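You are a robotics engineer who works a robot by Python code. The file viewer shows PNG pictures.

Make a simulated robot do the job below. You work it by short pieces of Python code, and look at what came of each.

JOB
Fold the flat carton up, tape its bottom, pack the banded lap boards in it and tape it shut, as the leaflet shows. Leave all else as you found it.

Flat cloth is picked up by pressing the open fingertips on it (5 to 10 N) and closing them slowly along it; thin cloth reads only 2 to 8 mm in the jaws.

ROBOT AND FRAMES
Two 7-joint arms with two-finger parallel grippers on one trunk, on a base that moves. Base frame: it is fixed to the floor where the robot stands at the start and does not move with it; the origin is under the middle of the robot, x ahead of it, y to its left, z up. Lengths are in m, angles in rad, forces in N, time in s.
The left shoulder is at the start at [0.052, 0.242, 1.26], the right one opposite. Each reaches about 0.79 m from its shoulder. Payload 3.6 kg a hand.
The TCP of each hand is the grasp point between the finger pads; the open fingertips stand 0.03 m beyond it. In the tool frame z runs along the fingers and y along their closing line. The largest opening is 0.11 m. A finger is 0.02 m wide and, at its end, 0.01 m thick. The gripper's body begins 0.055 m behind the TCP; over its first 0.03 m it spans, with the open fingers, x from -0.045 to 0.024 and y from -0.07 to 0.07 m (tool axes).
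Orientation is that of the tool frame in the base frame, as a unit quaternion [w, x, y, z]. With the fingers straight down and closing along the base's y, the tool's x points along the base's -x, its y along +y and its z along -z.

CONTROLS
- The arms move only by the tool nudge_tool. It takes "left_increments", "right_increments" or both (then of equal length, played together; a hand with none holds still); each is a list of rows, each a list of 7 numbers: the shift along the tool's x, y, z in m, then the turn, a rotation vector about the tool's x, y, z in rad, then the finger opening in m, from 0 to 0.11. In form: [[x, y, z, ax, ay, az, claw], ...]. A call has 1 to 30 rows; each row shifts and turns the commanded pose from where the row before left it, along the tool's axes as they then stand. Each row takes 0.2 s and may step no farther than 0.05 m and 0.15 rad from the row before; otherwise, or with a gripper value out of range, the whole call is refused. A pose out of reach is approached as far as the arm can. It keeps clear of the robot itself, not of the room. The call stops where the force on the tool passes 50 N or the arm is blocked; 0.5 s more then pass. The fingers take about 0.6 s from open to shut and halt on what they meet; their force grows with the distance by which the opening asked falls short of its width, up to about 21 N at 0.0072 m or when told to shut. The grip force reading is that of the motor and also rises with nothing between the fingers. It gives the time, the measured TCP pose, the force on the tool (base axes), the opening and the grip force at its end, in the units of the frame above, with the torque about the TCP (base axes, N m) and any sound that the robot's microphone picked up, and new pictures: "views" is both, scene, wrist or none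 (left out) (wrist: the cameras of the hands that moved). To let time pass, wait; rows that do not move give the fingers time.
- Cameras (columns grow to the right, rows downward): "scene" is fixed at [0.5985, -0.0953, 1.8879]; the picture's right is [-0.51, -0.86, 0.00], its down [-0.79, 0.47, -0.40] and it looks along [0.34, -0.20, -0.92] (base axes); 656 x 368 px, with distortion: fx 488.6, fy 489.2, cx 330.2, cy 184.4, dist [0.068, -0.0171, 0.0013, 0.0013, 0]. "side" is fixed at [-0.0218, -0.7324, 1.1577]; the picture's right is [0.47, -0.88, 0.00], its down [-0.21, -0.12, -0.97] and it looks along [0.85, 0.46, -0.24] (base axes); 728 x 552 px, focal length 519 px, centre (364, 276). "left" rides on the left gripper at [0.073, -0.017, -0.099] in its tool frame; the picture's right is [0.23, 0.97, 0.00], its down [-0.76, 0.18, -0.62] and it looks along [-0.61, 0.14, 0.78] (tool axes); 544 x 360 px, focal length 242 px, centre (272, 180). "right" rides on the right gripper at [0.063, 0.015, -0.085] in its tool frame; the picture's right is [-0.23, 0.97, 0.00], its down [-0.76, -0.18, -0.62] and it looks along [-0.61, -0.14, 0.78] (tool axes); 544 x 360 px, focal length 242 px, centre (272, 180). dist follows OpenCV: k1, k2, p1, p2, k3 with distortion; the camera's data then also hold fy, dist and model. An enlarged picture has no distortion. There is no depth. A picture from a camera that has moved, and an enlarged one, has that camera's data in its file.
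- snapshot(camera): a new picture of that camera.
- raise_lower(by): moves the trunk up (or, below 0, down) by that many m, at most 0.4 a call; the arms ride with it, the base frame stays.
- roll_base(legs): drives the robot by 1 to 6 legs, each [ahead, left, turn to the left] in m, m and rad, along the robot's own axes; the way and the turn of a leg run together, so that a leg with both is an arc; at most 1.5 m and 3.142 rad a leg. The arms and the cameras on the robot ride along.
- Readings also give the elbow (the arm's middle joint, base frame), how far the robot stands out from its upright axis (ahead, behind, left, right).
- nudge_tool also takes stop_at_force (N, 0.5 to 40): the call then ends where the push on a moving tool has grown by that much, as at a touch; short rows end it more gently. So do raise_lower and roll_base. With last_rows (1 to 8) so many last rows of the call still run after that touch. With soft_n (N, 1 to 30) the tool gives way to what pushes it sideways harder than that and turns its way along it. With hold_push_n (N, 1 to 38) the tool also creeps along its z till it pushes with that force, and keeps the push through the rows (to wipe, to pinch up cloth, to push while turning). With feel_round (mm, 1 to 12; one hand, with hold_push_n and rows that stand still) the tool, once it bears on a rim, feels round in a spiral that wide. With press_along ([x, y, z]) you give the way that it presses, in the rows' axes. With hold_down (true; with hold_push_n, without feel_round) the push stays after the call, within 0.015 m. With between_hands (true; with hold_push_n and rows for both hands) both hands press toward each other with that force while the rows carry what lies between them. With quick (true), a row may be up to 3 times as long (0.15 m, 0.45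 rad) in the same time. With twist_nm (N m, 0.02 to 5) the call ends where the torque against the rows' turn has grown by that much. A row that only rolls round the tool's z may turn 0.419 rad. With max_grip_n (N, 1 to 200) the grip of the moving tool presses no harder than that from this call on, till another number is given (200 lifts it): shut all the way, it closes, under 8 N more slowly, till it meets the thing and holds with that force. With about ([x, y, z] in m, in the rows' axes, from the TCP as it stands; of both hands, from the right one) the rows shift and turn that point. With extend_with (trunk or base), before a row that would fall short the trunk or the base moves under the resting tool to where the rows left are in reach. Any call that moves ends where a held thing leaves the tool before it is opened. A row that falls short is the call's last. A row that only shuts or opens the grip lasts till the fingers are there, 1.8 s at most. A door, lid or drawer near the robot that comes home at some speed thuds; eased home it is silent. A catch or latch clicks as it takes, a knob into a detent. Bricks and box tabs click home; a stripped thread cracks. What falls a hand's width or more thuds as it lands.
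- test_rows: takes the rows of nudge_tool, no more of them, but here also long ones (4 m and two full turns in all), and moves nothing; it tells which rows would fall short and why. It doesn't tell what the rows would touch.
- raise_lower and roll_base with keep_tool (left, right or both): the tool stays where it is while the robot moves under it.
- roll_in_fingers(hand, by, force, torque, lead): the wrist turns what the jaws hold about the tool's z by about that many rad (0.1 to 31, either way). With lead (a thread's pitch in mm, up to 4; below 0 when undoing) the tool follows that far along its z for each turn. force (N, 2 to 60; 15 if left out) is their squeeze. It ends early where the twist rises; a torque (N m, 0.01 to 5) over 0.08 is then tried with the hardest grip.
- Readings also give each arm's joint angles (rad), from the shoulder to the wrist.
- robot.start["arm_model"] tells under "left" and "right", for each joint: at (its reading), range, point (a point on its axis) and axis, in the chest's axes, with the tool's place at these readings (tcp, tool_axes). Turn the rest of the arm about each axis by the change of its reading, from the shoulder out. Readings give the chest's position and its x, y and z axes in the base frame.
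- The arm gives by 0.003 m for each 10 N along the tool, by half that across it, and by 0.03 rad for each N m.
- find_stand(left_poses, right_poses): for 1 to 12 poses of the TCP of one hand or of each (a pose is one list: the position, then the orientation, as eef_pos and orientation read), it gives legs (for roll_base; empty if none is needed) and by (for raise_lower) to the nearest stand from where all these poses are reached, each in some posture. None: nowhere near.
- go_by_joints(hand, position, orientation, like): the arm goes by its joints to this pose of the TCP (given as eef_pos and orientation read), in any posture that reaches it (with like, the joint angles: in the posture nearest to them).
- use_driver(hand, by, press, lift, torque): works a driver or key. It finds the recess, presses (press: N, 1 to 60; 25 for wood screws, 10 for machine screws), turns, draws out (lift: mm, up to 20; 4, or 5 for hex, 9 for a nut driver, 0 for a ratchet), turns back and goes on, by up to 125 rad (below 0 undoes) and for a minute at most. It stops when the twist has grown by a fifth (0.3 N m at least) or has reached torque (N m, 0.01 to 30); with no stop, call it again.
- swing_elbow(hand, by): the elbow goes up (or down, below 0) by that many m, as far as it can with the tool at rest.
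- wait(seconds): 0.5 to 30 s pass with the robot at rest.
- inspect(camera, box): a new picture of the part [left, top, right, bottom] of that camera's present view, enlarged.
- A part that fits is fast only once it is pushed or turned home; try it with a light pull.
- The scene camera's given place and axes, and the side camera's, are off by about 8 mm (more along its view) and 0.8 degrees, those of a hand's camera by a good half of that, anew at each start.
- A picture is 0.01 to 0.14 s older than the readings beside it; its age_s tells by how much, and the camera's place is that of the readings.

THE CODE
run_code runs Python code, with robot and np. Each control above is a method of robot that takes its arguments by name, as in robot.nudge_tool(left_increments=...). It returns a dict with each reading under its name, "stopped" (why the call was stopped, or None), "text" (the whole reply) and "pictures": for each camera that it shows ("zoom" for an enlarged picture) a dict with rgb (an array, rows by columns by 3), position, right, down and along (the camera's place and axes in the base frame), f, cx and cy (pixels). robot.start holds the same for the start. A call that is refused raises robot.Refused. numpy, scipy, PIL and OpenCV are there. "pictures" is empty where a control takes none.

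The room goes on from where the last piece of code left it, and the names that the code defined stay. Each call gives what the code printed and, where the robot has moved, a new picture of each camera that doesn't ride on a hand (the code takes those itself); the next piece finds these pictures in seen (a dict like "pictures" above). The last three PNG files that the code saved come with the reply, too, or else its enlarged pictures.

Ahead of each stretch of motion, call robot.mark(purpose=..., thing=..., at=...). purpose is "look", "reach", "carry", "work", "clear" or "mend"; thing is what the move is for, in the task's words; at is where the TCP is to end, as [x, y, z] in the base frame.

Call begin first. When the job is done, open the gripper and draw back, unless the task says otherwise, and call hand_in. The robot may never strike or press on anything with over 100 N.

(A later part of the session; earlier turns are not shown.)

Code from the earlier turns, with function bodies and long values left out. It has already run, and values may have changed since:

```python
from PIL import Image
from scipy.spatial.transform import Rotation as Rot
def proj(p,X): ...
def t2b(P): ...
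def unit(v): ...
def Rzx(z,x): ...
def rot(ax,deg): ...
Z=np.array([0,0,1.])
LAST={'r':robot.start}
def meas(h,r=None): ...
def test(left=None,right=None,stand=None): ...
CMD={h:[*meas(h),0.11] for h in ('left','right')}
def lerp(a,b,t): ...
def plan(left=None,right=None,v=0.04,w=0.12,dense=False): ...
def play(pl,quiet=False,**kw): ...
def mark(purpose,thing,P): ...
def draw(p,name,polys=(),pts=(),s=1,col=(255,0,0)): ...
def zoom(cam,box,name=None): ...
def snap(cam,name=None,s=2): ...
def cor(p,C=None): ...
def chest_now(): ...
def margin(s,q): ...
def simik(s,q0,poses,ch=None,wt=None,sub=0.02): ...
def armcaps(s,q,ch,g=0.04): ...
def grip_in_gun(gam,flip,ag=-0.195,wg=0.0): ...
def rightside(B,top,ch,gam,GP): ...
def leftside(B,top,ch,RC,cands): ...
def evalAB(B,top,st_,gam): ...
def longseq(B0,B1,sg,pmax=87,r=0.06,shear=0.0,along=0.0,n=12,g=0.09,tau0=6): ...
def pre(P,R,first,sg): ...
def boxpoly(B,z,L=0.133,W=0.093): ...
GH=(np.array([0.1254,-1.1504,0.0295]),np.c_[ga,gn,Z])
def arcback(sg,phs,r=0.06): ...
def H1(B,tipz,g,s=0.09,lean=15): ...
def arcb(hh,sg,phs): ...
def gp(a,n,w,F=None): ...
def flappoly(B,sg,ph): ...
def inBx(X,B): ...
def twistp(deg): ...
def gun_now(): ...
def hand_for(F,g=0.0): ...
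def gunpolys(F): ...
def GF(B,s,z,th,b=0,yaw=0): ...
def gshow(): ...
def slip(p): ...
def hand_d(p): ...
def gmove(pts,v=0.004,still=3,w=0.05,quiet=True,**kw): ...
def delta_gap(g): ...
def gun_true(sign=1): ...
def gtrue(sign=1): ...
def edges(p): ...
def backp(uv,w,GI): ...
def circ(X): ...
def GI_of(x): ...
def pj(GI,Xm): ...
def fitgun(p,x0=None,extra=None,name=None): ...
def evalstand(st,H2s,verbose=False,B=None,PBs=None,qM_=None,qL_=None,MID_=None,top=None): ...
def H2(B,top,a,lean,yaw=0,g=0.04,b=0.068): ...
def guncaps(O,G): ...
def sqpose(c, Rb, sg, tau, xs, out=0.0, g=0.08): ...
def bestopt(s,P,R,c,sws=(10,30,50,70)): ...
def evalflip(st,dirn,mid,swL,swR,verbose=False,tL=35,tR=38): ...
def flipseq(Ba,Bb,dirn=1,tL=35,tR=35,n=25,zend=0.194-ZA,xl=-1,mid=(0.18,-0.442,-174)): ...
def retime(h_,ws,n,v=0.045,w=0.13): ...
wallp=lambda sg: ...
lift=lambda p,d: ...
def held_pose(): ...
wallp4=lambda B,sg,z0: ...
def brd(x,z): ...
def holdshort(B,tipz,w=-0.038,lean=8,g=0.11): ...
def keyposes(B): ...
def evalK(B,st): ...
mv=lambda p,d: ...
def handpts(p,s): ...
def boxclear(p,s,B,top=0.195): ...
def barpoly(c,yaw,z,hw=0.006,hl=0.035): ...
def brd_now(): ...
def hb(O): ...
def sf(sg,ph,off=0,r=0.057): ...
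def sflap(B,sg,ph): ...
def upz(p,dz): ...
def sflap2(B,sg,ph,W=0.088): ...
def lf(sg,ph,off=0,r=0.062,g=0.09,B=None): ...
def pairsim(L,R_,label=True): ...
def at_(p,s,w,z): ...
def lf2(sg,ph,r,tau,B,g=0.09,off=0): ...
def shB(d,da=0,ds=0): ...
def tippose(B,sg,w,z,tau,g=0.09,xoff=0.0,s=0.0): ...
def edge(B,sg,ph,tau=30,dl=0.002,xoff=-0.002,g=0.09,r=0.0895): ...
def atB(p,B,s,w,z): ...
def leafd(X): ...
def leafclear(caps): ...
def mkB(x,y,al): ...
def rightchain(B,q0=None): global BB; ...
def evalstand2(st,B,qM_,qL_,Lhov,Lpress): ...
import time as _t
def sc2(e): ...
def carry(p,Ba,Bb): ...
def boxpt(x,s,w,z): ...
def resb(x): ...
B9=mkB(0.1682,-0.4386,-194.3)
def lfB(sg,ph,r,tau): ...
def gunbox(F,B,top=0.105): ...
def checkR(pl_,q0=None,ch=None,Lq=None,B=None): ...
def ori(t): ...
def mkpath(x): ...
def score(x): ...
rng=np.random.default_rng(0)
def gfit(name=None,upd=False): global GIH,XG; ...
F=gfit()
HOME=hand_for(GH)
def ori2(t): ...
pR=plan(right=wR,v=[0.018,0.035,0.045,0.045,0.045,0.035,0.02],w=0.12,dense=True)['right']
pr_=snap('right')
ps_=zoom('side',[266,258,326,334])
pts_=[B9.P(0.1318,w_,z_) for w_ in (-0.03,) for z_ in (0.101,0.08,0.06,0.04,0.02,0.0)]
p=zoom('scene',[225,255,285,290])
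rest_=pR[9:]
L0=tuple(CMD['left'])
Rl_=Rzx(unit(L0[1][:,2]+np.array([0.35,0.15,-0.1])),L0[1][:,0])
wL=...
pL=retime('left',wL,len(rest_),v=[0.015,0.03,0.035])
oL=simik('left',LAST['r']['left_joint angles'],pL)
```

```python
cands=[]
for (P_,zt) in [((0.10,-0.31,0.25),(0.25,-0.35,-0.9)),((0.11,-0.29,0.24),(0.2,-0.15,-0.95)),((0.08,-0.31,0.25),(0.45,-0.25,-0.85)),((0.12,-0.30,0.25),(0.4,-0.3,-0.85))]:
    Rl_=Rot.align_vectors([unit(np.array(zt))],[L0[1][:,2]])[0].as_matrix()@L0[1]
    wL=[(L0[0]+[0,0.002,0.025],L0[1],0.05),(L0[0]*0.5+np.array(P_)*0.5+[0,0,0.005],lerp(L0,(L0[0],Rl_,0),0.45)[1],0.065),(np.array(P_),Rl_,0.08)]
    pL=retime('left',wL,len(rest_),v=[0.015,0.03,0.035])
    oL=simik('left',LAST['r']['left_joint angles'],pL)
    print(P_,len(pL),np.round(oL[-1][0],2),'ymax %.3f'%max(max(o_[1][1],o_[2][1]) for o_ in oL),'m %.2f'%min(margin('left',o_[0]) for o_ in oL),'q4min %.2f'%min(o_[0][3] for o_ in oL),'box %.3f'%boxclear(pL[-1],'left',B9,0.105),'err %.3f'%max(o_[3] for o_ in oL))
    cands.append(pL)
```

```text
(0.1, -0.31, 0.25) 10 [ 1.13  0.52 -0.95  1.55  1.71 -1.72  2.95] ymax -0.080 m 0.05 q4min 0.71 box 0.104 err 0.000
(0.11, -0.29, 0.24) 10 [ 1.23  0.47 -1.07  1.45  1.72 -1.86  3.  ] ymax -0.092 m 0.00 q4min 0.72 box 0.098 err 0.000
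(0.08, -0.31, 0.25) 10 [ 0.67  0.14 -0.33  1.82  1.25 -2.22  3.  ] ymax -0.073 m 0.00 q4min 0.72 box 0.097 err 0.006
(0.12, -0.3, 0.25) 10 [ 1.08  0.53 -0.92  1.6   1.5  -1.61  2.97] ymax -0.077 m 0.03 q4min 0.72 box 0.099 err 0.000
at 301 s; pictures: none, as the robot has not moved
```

```python
cands=[]
for (P_,tilt,roll) in [((0.13,-0.31,0.24),0,0),((0.12,-0.31,0.24),12,15),((0.11,-0.30,0.235),22,25),((0.10,-0.31,0.24),25,35)]:
    Rl_=L0[1]@rot([0,1,0],-tilt)@rot([0,0,1],roll)
    if Rl_[2,2]>L0[1][2,2]+1e-6: Rl_=L0[1]@rot([0,1,0],tilt)@rot([0,0,1],roll)
    wL=[(L0[0]+[0,0.002,0.025],L0[1],0.05),(L0[0]*0.5+np.array(P_)*0.5+[0,0,0.005],lerp(L0,(L0[0],Rl_,0),0.45)[1],0.065),(np.array(P_),Rl_,0.08)]
    pL=retime('left',wL,len(rest_),v=[0.015,0.03,0.035])
    oL=simik('left',LAST['r']['left_joint angles'],pL)
    print(P_,len(pL),np.round(oL[-1][0],2),'ymax %.3f'%max(max(o_[1][1],o_[2][1]) for o_ in oL),'m %.2f'%min(margin('left',o_[0]) for o_ in oL),'q4min %.2f'%min(o_[0][3] for o_ in oL),'box %.3f'%boxclear(pL[-1],'left',B9,0.105),'err %.3f'%max(o_[3] for o_ in oL))
    cands.append(pL)
```

```text
(0.13, -0.31, 0.24) 10 [ 1.11  0.36 -0.74  1.    2.14 -1.79  2.44] ymax -0.120 m 0.56 q4min 0.71 box 0.107 err 0.000
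(0.12, -0.31, 0.24) 10 [ 1.14  0.38 -0.82  1.13  2.03 -1.85  2.36] ymax -0.116 m 0.60 q4min 0.71 box 0.098 err 0.000
(0.11, -0.3, 0.235) 10 [ 1.16  0.4  -0.89  1.21  1.97 -1.93  2.31] ymax -0.111 m 0.60 q4min 0.72 box 0.095 err 0.000
(0.1, -0.31, 0.24) 10 [ 1.17  0.4  -0.91  1.29  1.96 -1.97  2.24] ymax -0.111 m 0.61 q4min 0.73 box 0.097 err 0.000
at 301 s; pictures: none, as the robot has not moved
```

```python
pL=cands[1]
mark('carry','tape gun',HOME[0])
r=play({'left':pL,'right':rest_}); gshow()
F=gfit('a.png'); print(F[0],GH[0]); print(np.round(F[1],3))
ps_=zoom('side',[430,320,690,490]); draw(ps_,'b.png',gunpolys(GH),s=1.5)
```

```text
t 303.8 stopped None
L P [ 0.12   -0.3106  0.2421] dcmd [ 0.   0.6 -2.1] [-0.1 -0.1 -0.2] F [ 0.1  0.  -0.2] T [-0.   -0.01  0.  ] gap 0.0801 0.1
   q [ 1.14  0.39 -0.82  1.14  2.04 -1.85  2.37] elb [-0.15 -0.11  0.35]
R P [ 0.1223 -0.9599  0.0549] dcmd [ 1.3  0.6 -2.1] [-0.3  0.3  0.2] F [ 0.1  0.8 -4.5] T [0.28 0.11 0.01] gap 0.0219 21.5
   q [ 1.28  0.8  -1.86  0.62  2.23 -1.21 -1.53] elb [-0.12 -0.9   0.38]
base [-0.4408 -0.485   5.5535] out [0.64, 0.297, 0.417, 0.632] chest [-0.406 -0.481  0.482] ["left joints allow a turn about the tool's z of: [5.585, -0.698]", "right joints allow a turn about the tool's z of: [4.712, -1.396]"]
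roller [-0.1327 -0.7013  0.0448] th 0.5 F(u,w,z) [ 0.15  0.79 -4.5 ]  Tw 0.17 Tu -0.25 gap 0.0219 
delta -0.2 slip x -3.0 z 0.9 roty -1.02  cost 100
  seen roller [-0.1322 -0.7016  0.0425] th 3.1 GI [0.1887 0.0309 0.0115]
[ 0.123  -1.1511  0.0425] [ 0.1254 -1.1504  0.0295]
[[ 0.155  0.988 -0.002]
 [-0.988  0.155 -0.022]
 [-0.022  0.005  1.   ]]
at 304 s; pictures: scene, side, a.png, b.png
```

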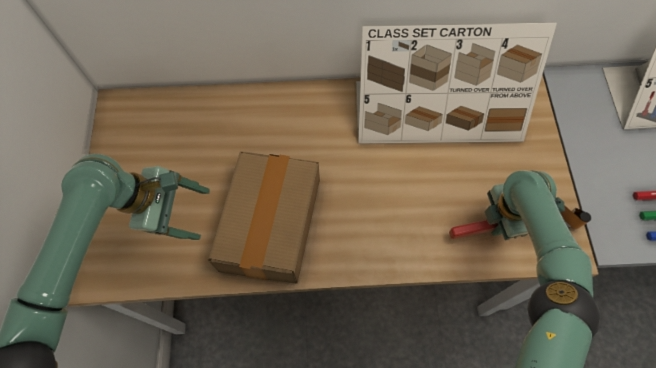

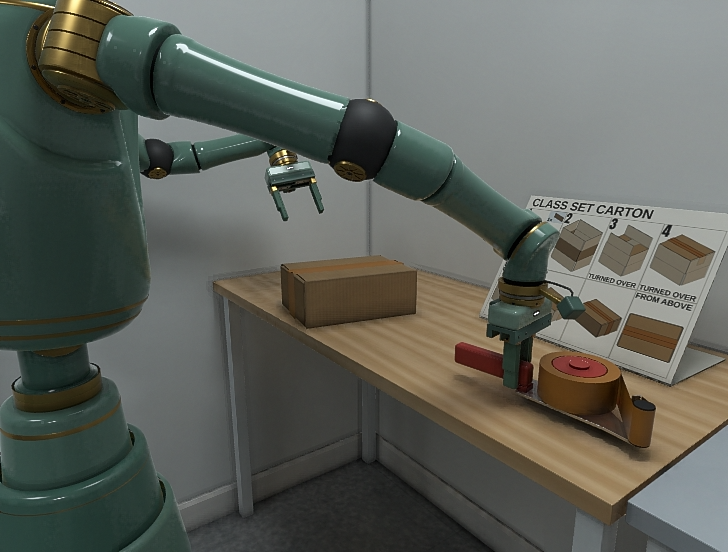

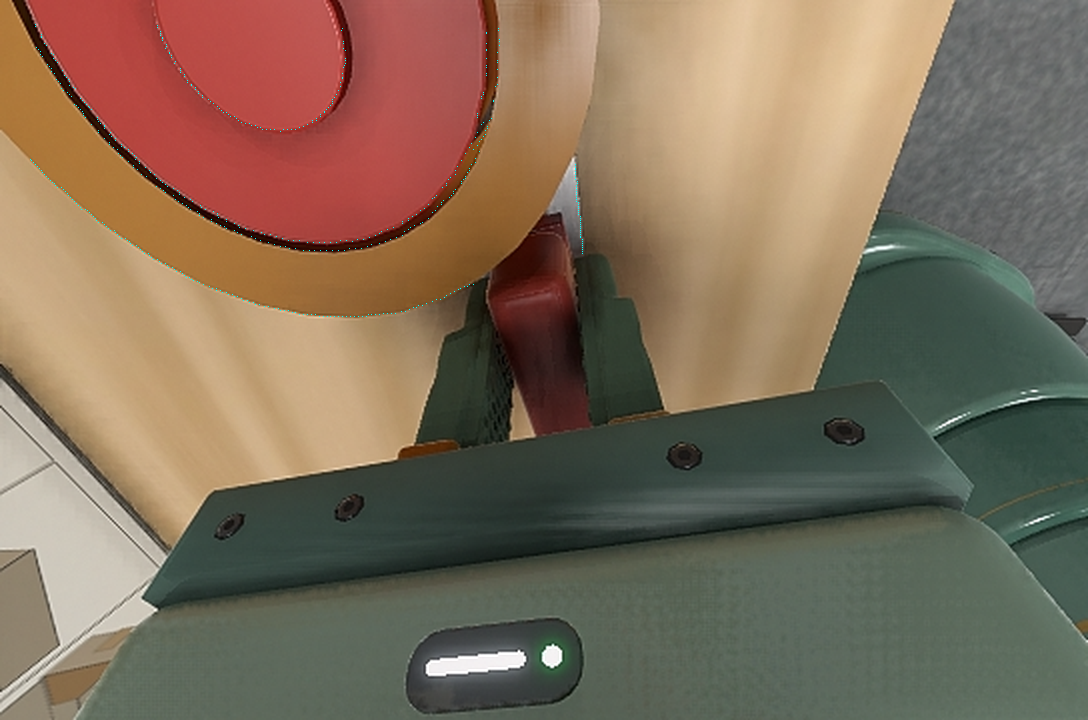

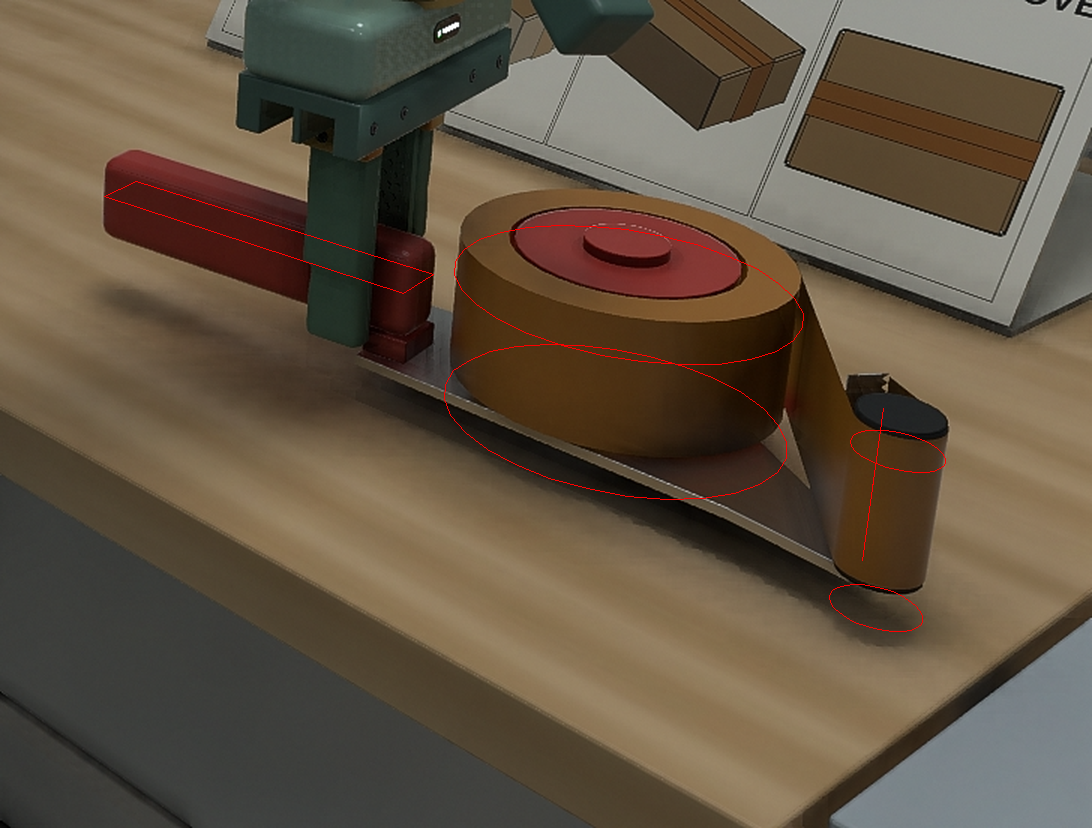

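```python
dn=[(HOME[0]+[0.001,0.001,z_],HOME[1],0.0) for z_ in (0.009,0.005,0.002,-0.001,-0.003,-0.005)]
mark('carry','tape gun',HOME[0])
r=play({'right':dn},stop_at_force=4.0)
ps_=zoom('side',[430,320,690,490]); draw(ps_,'b.png',gunpolys(GH),s=1.5)
# viewpoints for the far wall, computed only
c=chest_now(); tgt=B9.P(-0.1325,0,0.06); nW=-(rot(Z,2.2)@B9.u); camo=np.array([0.063,0.015,-0.085])
print(tgt,nW)
```

```text
resync right was off by [ 0.4 -1.  -5.8]
t 305.6 stopped stopped in row 6 (right hand): the force on the tool changed by as much as was asked; the commanded pose now lies on the row's line, as far along as the tool got
L P [ 0.1197 -0.3102  0.2417] dcmd [ 0.3  0.2 -1.7] [-0.1 -0.  -0.1] F [0.3 0.4 0.7] T [-0.01 -0.   -0.02] gap 0.0801 0.0
   q [ 1.14  0.39 -0.82  1.14  2.04 -1.85  2.37] elb [-0.15 -0.11  0.35]
R P [ 0.1242 -0.9573  0.0396] dcmd [0. 0. 0.] [0. 0. 0.] F [-0.6 -0.3 -4.6] T [ 0.28  0.15 -0.04] gap 0.0219 20.5
   q [ 1.23  0.73 -1.83  0.49  2.25 -1.22 -1.59] elb [-0.12 -0.88  0.37]
base [-0.4408 -0.485   5.5535] out [0.64, 0.297, 0.417, 0.63] chest [-0.406 -0.481  0.482] ["right joints allow a turn about the tool's z of: [4.712, -1.396]", "stopped in row 6 (right hand): the force on the tool changed by as much as was asked; the commanded pose now lies on the row's line, as far along as the tool got"]
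[ 0.2966 -0.4713  0.06  ] [ 0.9778 -0.2096 -0.    ]
at 306 s; pictures: scene, side, b.png
```

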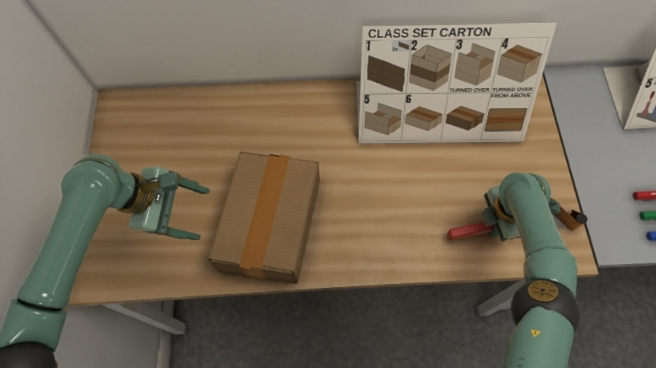

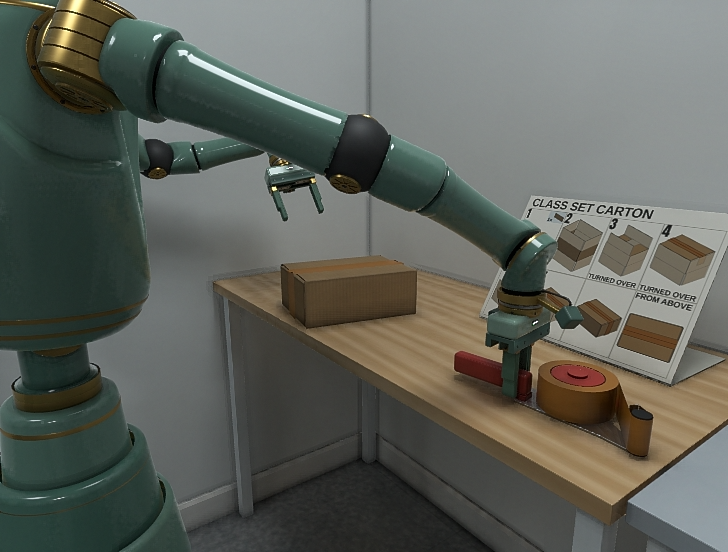

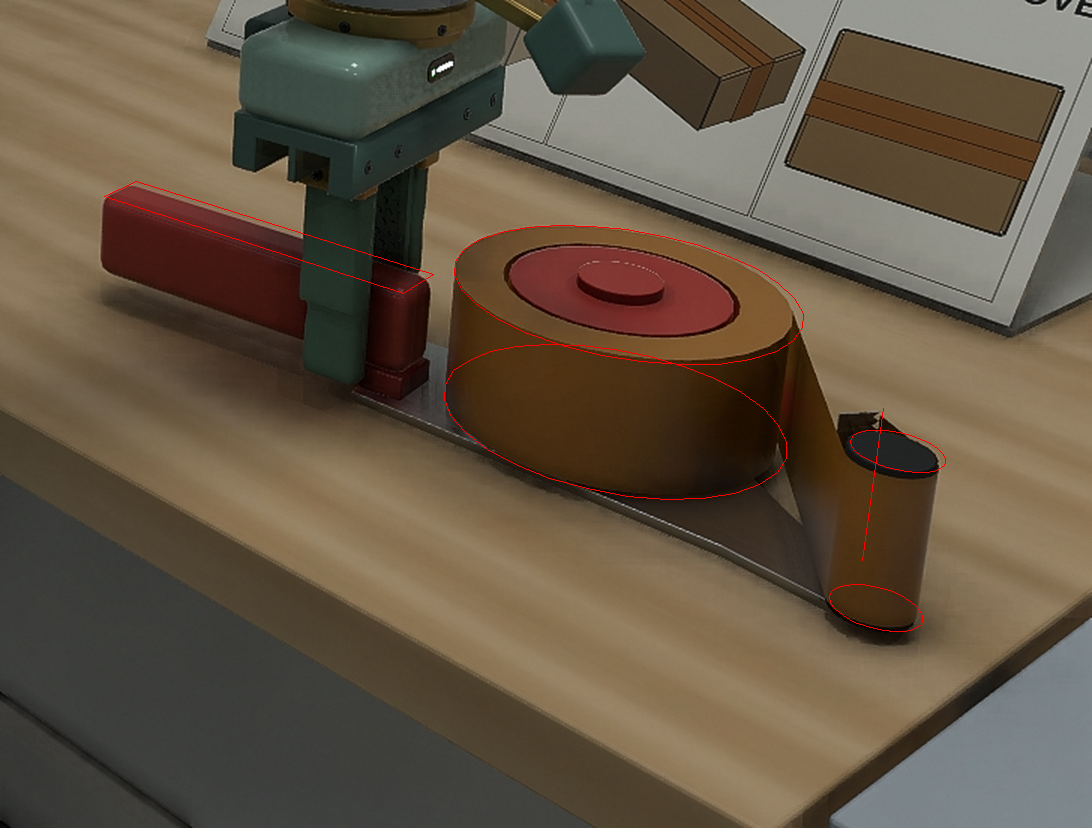

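```python
q0=np.array(LAST['r']['right_joint angles']); P0,R0_=meas('right')
camR=np.array([[-0.23,0.97,0.0],[-0.76,-0.18,-0.62],[-0.61,-0.14,0.78]])
upP=(P0+[-0.002,0.002,0.075],R0_,0.05)
def viewpose(x): return (np.array(x[:3]),Rot.from_rotvec(x[3:6]).as_matrix()@R0_,0.09)
def vscore(x,verbose=False):
    vp=viewpose(x); C=vp[0]+vp[1]@camo; d=tgt-C; dist=np.linalg.norm(d); dc=camR@(vp[1].T@d)
    if dc[2]<0.05: return -9
    u_,v_=272+242*dc[0]/dc[2],180+242*dc[1]/dc[2]
    area=max(-(d/dist)@nW,0)/dist**2
    pl_=[lerp(upP,vp,t) for t in np.linspace(0,1,5)]
    o=simik('right',q0,pl_,c,sub=0.05); m=min(min(margin('right',k[0]),k[0][3]-0.3) for k in o); e=max(k[3] for k in o)
    lc=min(leafclear(armcaps('right',k[0],c,0.09))[0] for k in o)
    pen=10*max(0,0.2-m)+100*e+100*max(0,0.06-lc)+0.02*max(0,abs(u_-272)-150)+0.05*max(0,v_-120)+0.05*max(0,45-v_)
    if verbose: print('cam',np.round(C,3),'uv',round(u_),round(v_),'graze %.1f'%np.degrees(np.arcsin(-(d/dist)@nW)),'dist %.2f'%dist,'m %.2f lc %.3f'%(m,lc),np.round(o[-1][0],2))
    return np.log(area+0.01)-pen-0.15*np.linalg.norm(x[3:6])-0.3*np.linalg.norm(vp[0]-upP[0])
x=np.array([0.27,-0.68,0.24,0.7,-0.4,0.0]); best=vscore(x,True); t0=_t.time(); k=0
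while _t.time()-t0<20:
    y=x+np.array([.015,.02,.02,.08,.08,.1])*rng.normal(size=6)*rng.choice([0.3,1,2]); s_=vscore(y); k+=1
    if s_>best: x,best=y,s_
print(np.round(x,3),best,k); vscore(x,True); XV=x; print(np.round(viewpose(x)[1],2))
```

```text
cam [ 0.244 -0.782  0.257] uv 322 84 graze 2.1 dist 0.37 m 0.35 lc 0.151 [ 1.45  0.59 -1.53  0.74  2.51 -1.06 -1.51]
[ 0.275 -0.577  0.182  0.494 -0.739  0.904] 0.5375556929231211 286
cam [ 0.296 -0.67   0.229] uv 300 103 graze 9.1 dist 0.26 m 0.22 lc 0.151 [ 1.3   0.31 -1.32  0.52  2.33 -0.96 -2.54]
[[ 0.89 -0.26  0.36]
 [-0.45 -0.6   0.66]
 [ 0.05 -0.75 -0.66]]
at 306 s; pictures: none, as the robot has not moved
```

```python
Rc=tuple(CMD['right'])
rel=[(Rc[0]-0.001*Z,Rc[1],0.03),(Rc[0]-0.001*Z,Rc[1],0.05),(Rc[0]+0.012*Z,Rc[1],0.05),(Rc[0]+0.04*Z,Rc[1],0.05),upP]
mark('clear','tape gun',upP[0])
r=play({'right':rel})
ps_=zoom('side',[430,320,690,490]); draw(ps_,'b.png',gunpolys(GH),s=1.5)
vp=viewpose(XV); vp=(vp[0]+[0,-0.004,0.012],vp[1],0.06)
mid_=lerp(upP,vp,0.45); mid_=(mid_[0]+[0.0,0,0.03],mid_[1],mid_[2])
pV=plan(right=[mid_,vp],v=0.04,w=0.13,dense=True)['right']
o=simik('right',LAST['r']['right_joint angles'],pV)
for q,o_ in zip(pV,o): print(np.round(q[0],3),np.round(o_[0],2),'m %.2f e%.3f'%(margin('right',o_[0]),o_[3]),'leaf %.3f'%leafclear(armcaps('right',o_[0],c,q[2]))[0],'box %.3f'%boxclear(q,'right',B9,0.106))
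t=test(right=pV)
```

```text
t 307.3 stopped None
L P [ 0.12   -0.3094  0.241 ] dcmd [-0.  -0.6 -1. ] [-0.1 -0.  -0.1] F [0.4 0.2 0.2] T [ 0.01  0.   -0.01] gap 0.0801 0.1
   q [ 1.14  0.39 -0.82  1.14  2.04 -1.85  2.37] elb [-0.15 -0.11  0.35]
R P [ 0.1228 -0.9562  0.1145] dcmd [-0.6  0.9  0.1] [0.1 0.1 0.2] F [0.4 0.4 0.2] T [-0.04  0.    0.  ] gap 0.0499 0.1
   q [ 1.43  0.94 -1.85  0.89  2.13 -1.32 -1.34] elb [-0.14 -0.94  0.43]
base [-0.4408 -0.485   5.5535] out [0.64, 0.297, 0.418, 0.629] chest [-0.407 -0.481  0.482] ["right joints allow a turn about the tool's z of: [4.538, -1.571]"]
[ 0.136 -0.922  0.127] [ 1.46  0.95 -1.84  0.99  2.1  -1.27 -1.35] m 0.73 e0.000 leaf 0.218 box 0.325
[ 0.149 -0.889  0.14 ] [ 1.47  0.95 -1.81  1.07  2.08 -1.22 -1.38] m 0.75 e0.000 leaf 0.213 box 0.298
[ 0.163 -0.856  0.153] [ 1.49  0.94 -1.78  1.13  2.06 -1.17 -1.42] m 0.78 e0.000 leaf 0.208 box 0.274
[ 0.176 -0.823  0.166] [ 1.49  0.92 -1.75  1.16  2.05 -1.12 -1.47] m 0.81 e0.000 leaf 0.205 box 0.244
[ 0.189 -0.79   0.179] [ 1.49  0.89 -1.72  1.18  2.05 -1.08 -1.54] m 0.82 e0.000 leaf 0.201 box 0.210
[ 0.204 -0.756  0.182] [ 1.46  0.84 -1.68  1.16  2.05 -1.01 -1.64] m 0.81 e0.000 leaf 0.193 box 0.175
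[ 0.218 -0.721  0.184] [ 1.43  0.78 -1.63  1.12  2.07 -0.96 -1.76] m 0.80 e0.000 leaf 0.185 box 0.142
[ 0.232 -0.686  0.187] [ 1.39  0.7  -1.57  1.05  2.1  -0.92 -1.9 ] m 0.77 e0.000 leaf 0.178 box 0.115
[ 0.246 -0.651  0.189] [ 1.36  0.61 -1.5   0.95  2.14 -0.9  -2.07] m 0.72 e0.000 leaf 0.176 box 0.096
[ 0.261 -0.616  0.191] [ 1.32  0.5  -1.41  0.81  2.21 -0.91 -2.26] m 0.66 e0.000 leaf 0.168 box 0.070
[ 0.275 -0.581  0.194] [ 1.31  0.35 -1.3   0.58  2.29 -0.97 -2.49] m 0.51 e0.000 leaf 0.157 box 0.043
every row is in reach
at 307 s; pictures: scene, side, b.png
```

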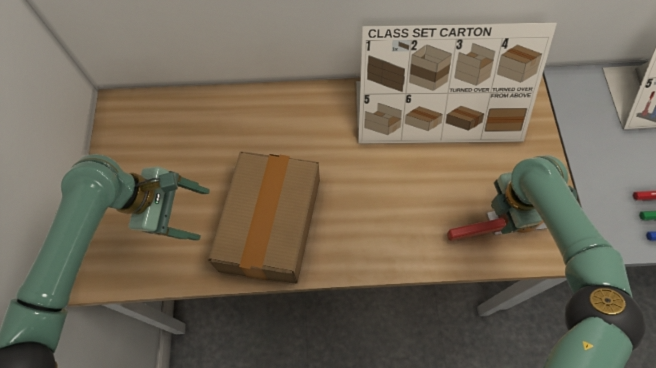

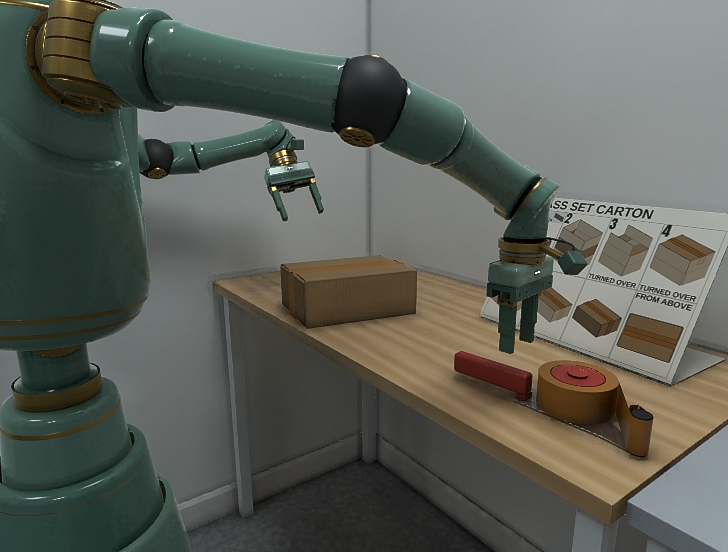

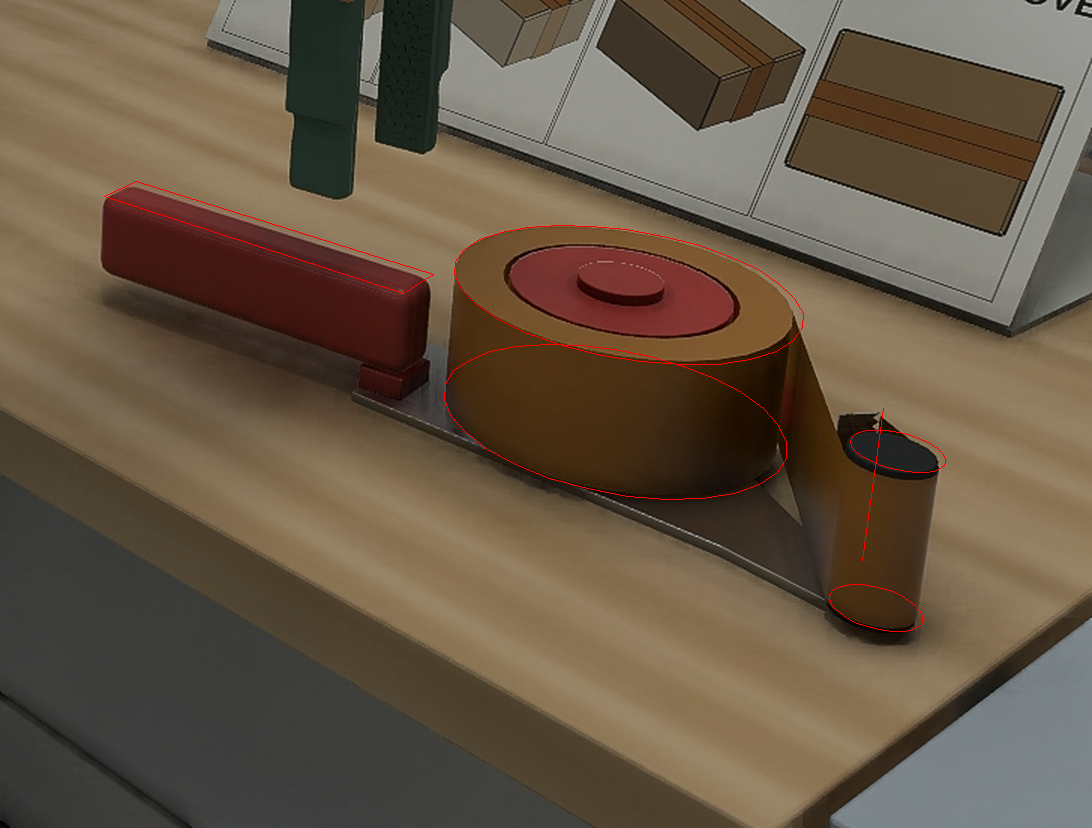

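```python
mark('look','tape on the far wall of the carton',pV[-1][0])
r=play({'right':pV})
pr_=snap('right'); draw(pr_,'a.png',[],s=2)
u_,v_=proj(cor(pr_),t2b(tgt)); print(u_,v_)
pz=zoom('right',[max(0,u_-75),max(0,v_-55),u_+75,v_+55]); draw(pz,'b.png',[],s=2)
draw(pz,'c.png',[],pts=[B9.P(-0.1325-w_*0.038*-1,w_,z_) for w_ in (-0.024,0.024) for z_ in (0.104,0.06,0.0)],s=2)
```

```text
t 311.0 stopped None
L P [ 0.12   -0.3094  0.2411] dcmd [-0.  -0.6 -1.1] [-0.1 -0.  -0.1] F [-0.8 -0.3 -0.3] T [-0.    0.01 -0.03] gap 0.0801 0.1
   q [ 1.14  0.39 -0.82  1.15  2.04 -1.85  2.37] elb [-0.15 -0.11  0.35]
R P [ 0.2741 -0.5843  0.1938] dcmd [ 0.8  3.5 -0.2] [-0.4  0.2  0.3] F [-0.8  0.4 -0.4] T [0.   0.04 0.02] gap 0.0597 0.1
   q [ 1.3   0.37 -1.29  0.63  2.27 -0.96 -2.47] elb [-0.07 -0.78  0.38]
base [-0.4408 -0.485   5.5535] out [0.733, 0.297, 0.418, 0.396] chest [-0.407 -0.481  0.482] ["right joints allow a turn about the tool's z of: [5.585, -0.524]"]
302.62050001000233 108.61142117432206
at 311 s; pictures: scene, side, a.png, b.png, c.png
```

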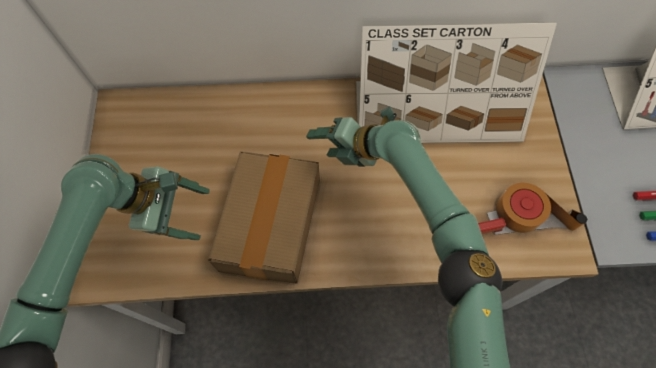

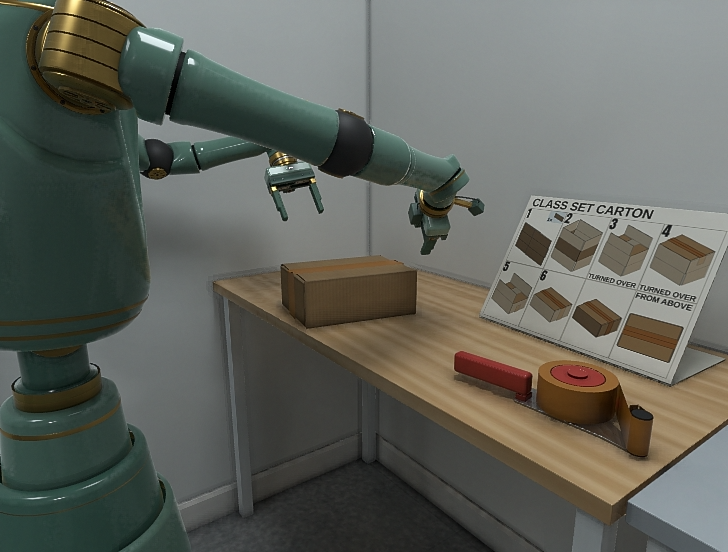

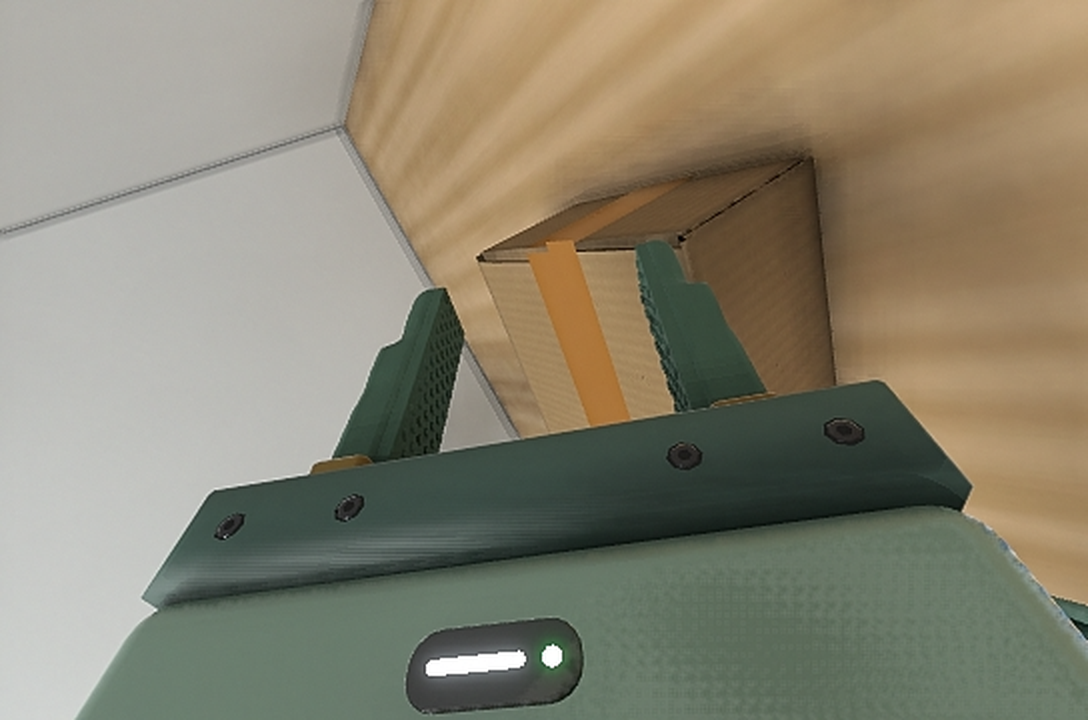

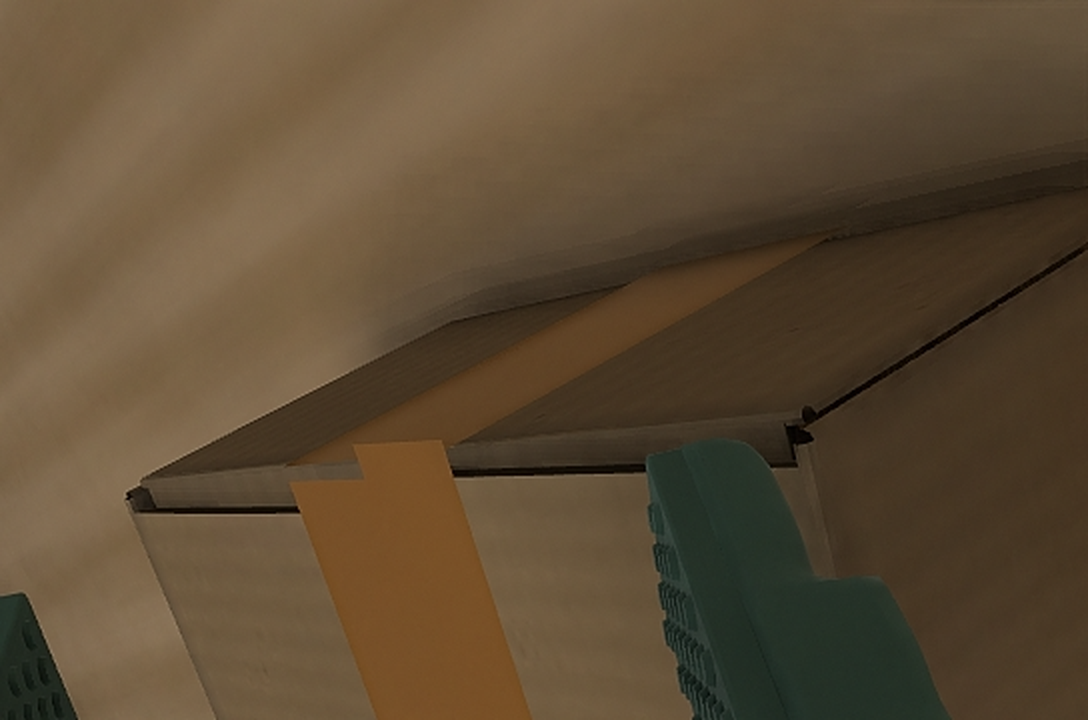

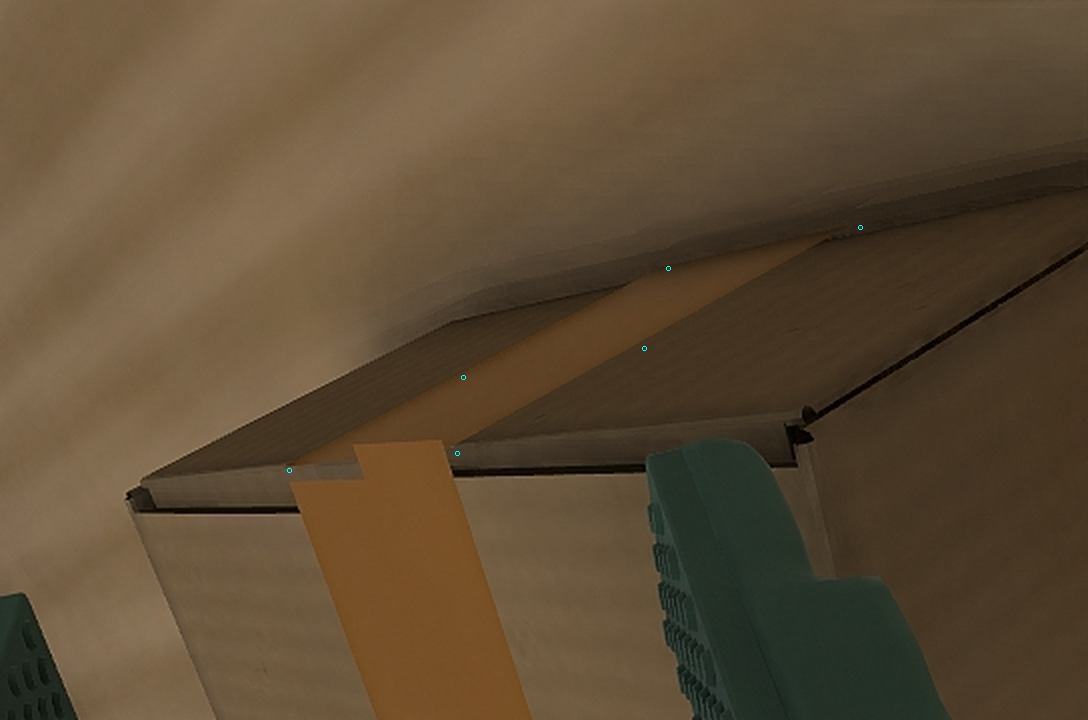

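```python
Rc=tuple(CMD['right'])
endR=(np.array([0.07,-0.72,0.25]),lerp(Rc,upP,0.55)[1],0.08)
pE=plan(right=[endR],v=0.04,w=0.12,dense=True)['right']
o=simik('right',LAST['r']['right_joint angles'],pE); print([round(float(margin('right',k[0])),2) for k in o],min(boxclear(q,'right',B9,0.106) for q in pE))
mark('clear','carton',endR[0])
r=play({'right':pE})
a0=np.asarray(robot.start['pictures']['scene']['rgb']).astype(np.uint8); a1=np.asarray(snap('scene')['rgb']).astype(np.uint8)
Image.fromarray(np.vstack([a0,a1])).resize((1050,1178),Image.LANCZOS).save('a.png')
ps_=zoom('side',[470,185,728,395]); draw(ps_,'b.png',[],s=2)
ps_=zoom('side',[265,235,435,340]); draw(ps_,'c.png',[],s=2)
```

```text
[0.73, 0.86, 0.91, 0.84, 0.8, 0.69, 0.58] 0.06711959475443814
t 312.8 stopped None
L P [ 0.1199 -0.3093  0.2411] dcmd [ 0.1 -0.7 -1.1] [-0.1 -0.  -0.1] F [-0.7  0.1 -0.8] T [-0.01 -0.   -0.03] gap 0.0801 0.0
   q [ 1.14  0.39 -0.82  1.15  2.04 -1.85  2.37] elb [-0.15 -0.11  0.35]
R P [ 0.0681 -0.7225  0.2498] dcmd [1.9 2.5 0.2] [-0.3  0.1 -0.1] F [ 0.2 -0.  -0.5] T [0.   0.   0.02] gap 0.08 0.0
   q [ 1.78  1.15 -1.89  1.94  1.8  -1.12 -0.94] elb [-0.18 -0.97  0.49]
base [-0.4408 -0.485   5.5535] out [0.64, 0.297, 0.418, 0.587] chest [-0.407 -0.481  0.482] ["right joints allow a turn about the tool's z of: [4.014, -2.094]"]
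at 313 s; pictures: scene, side, a.png, b.png, c.png
```

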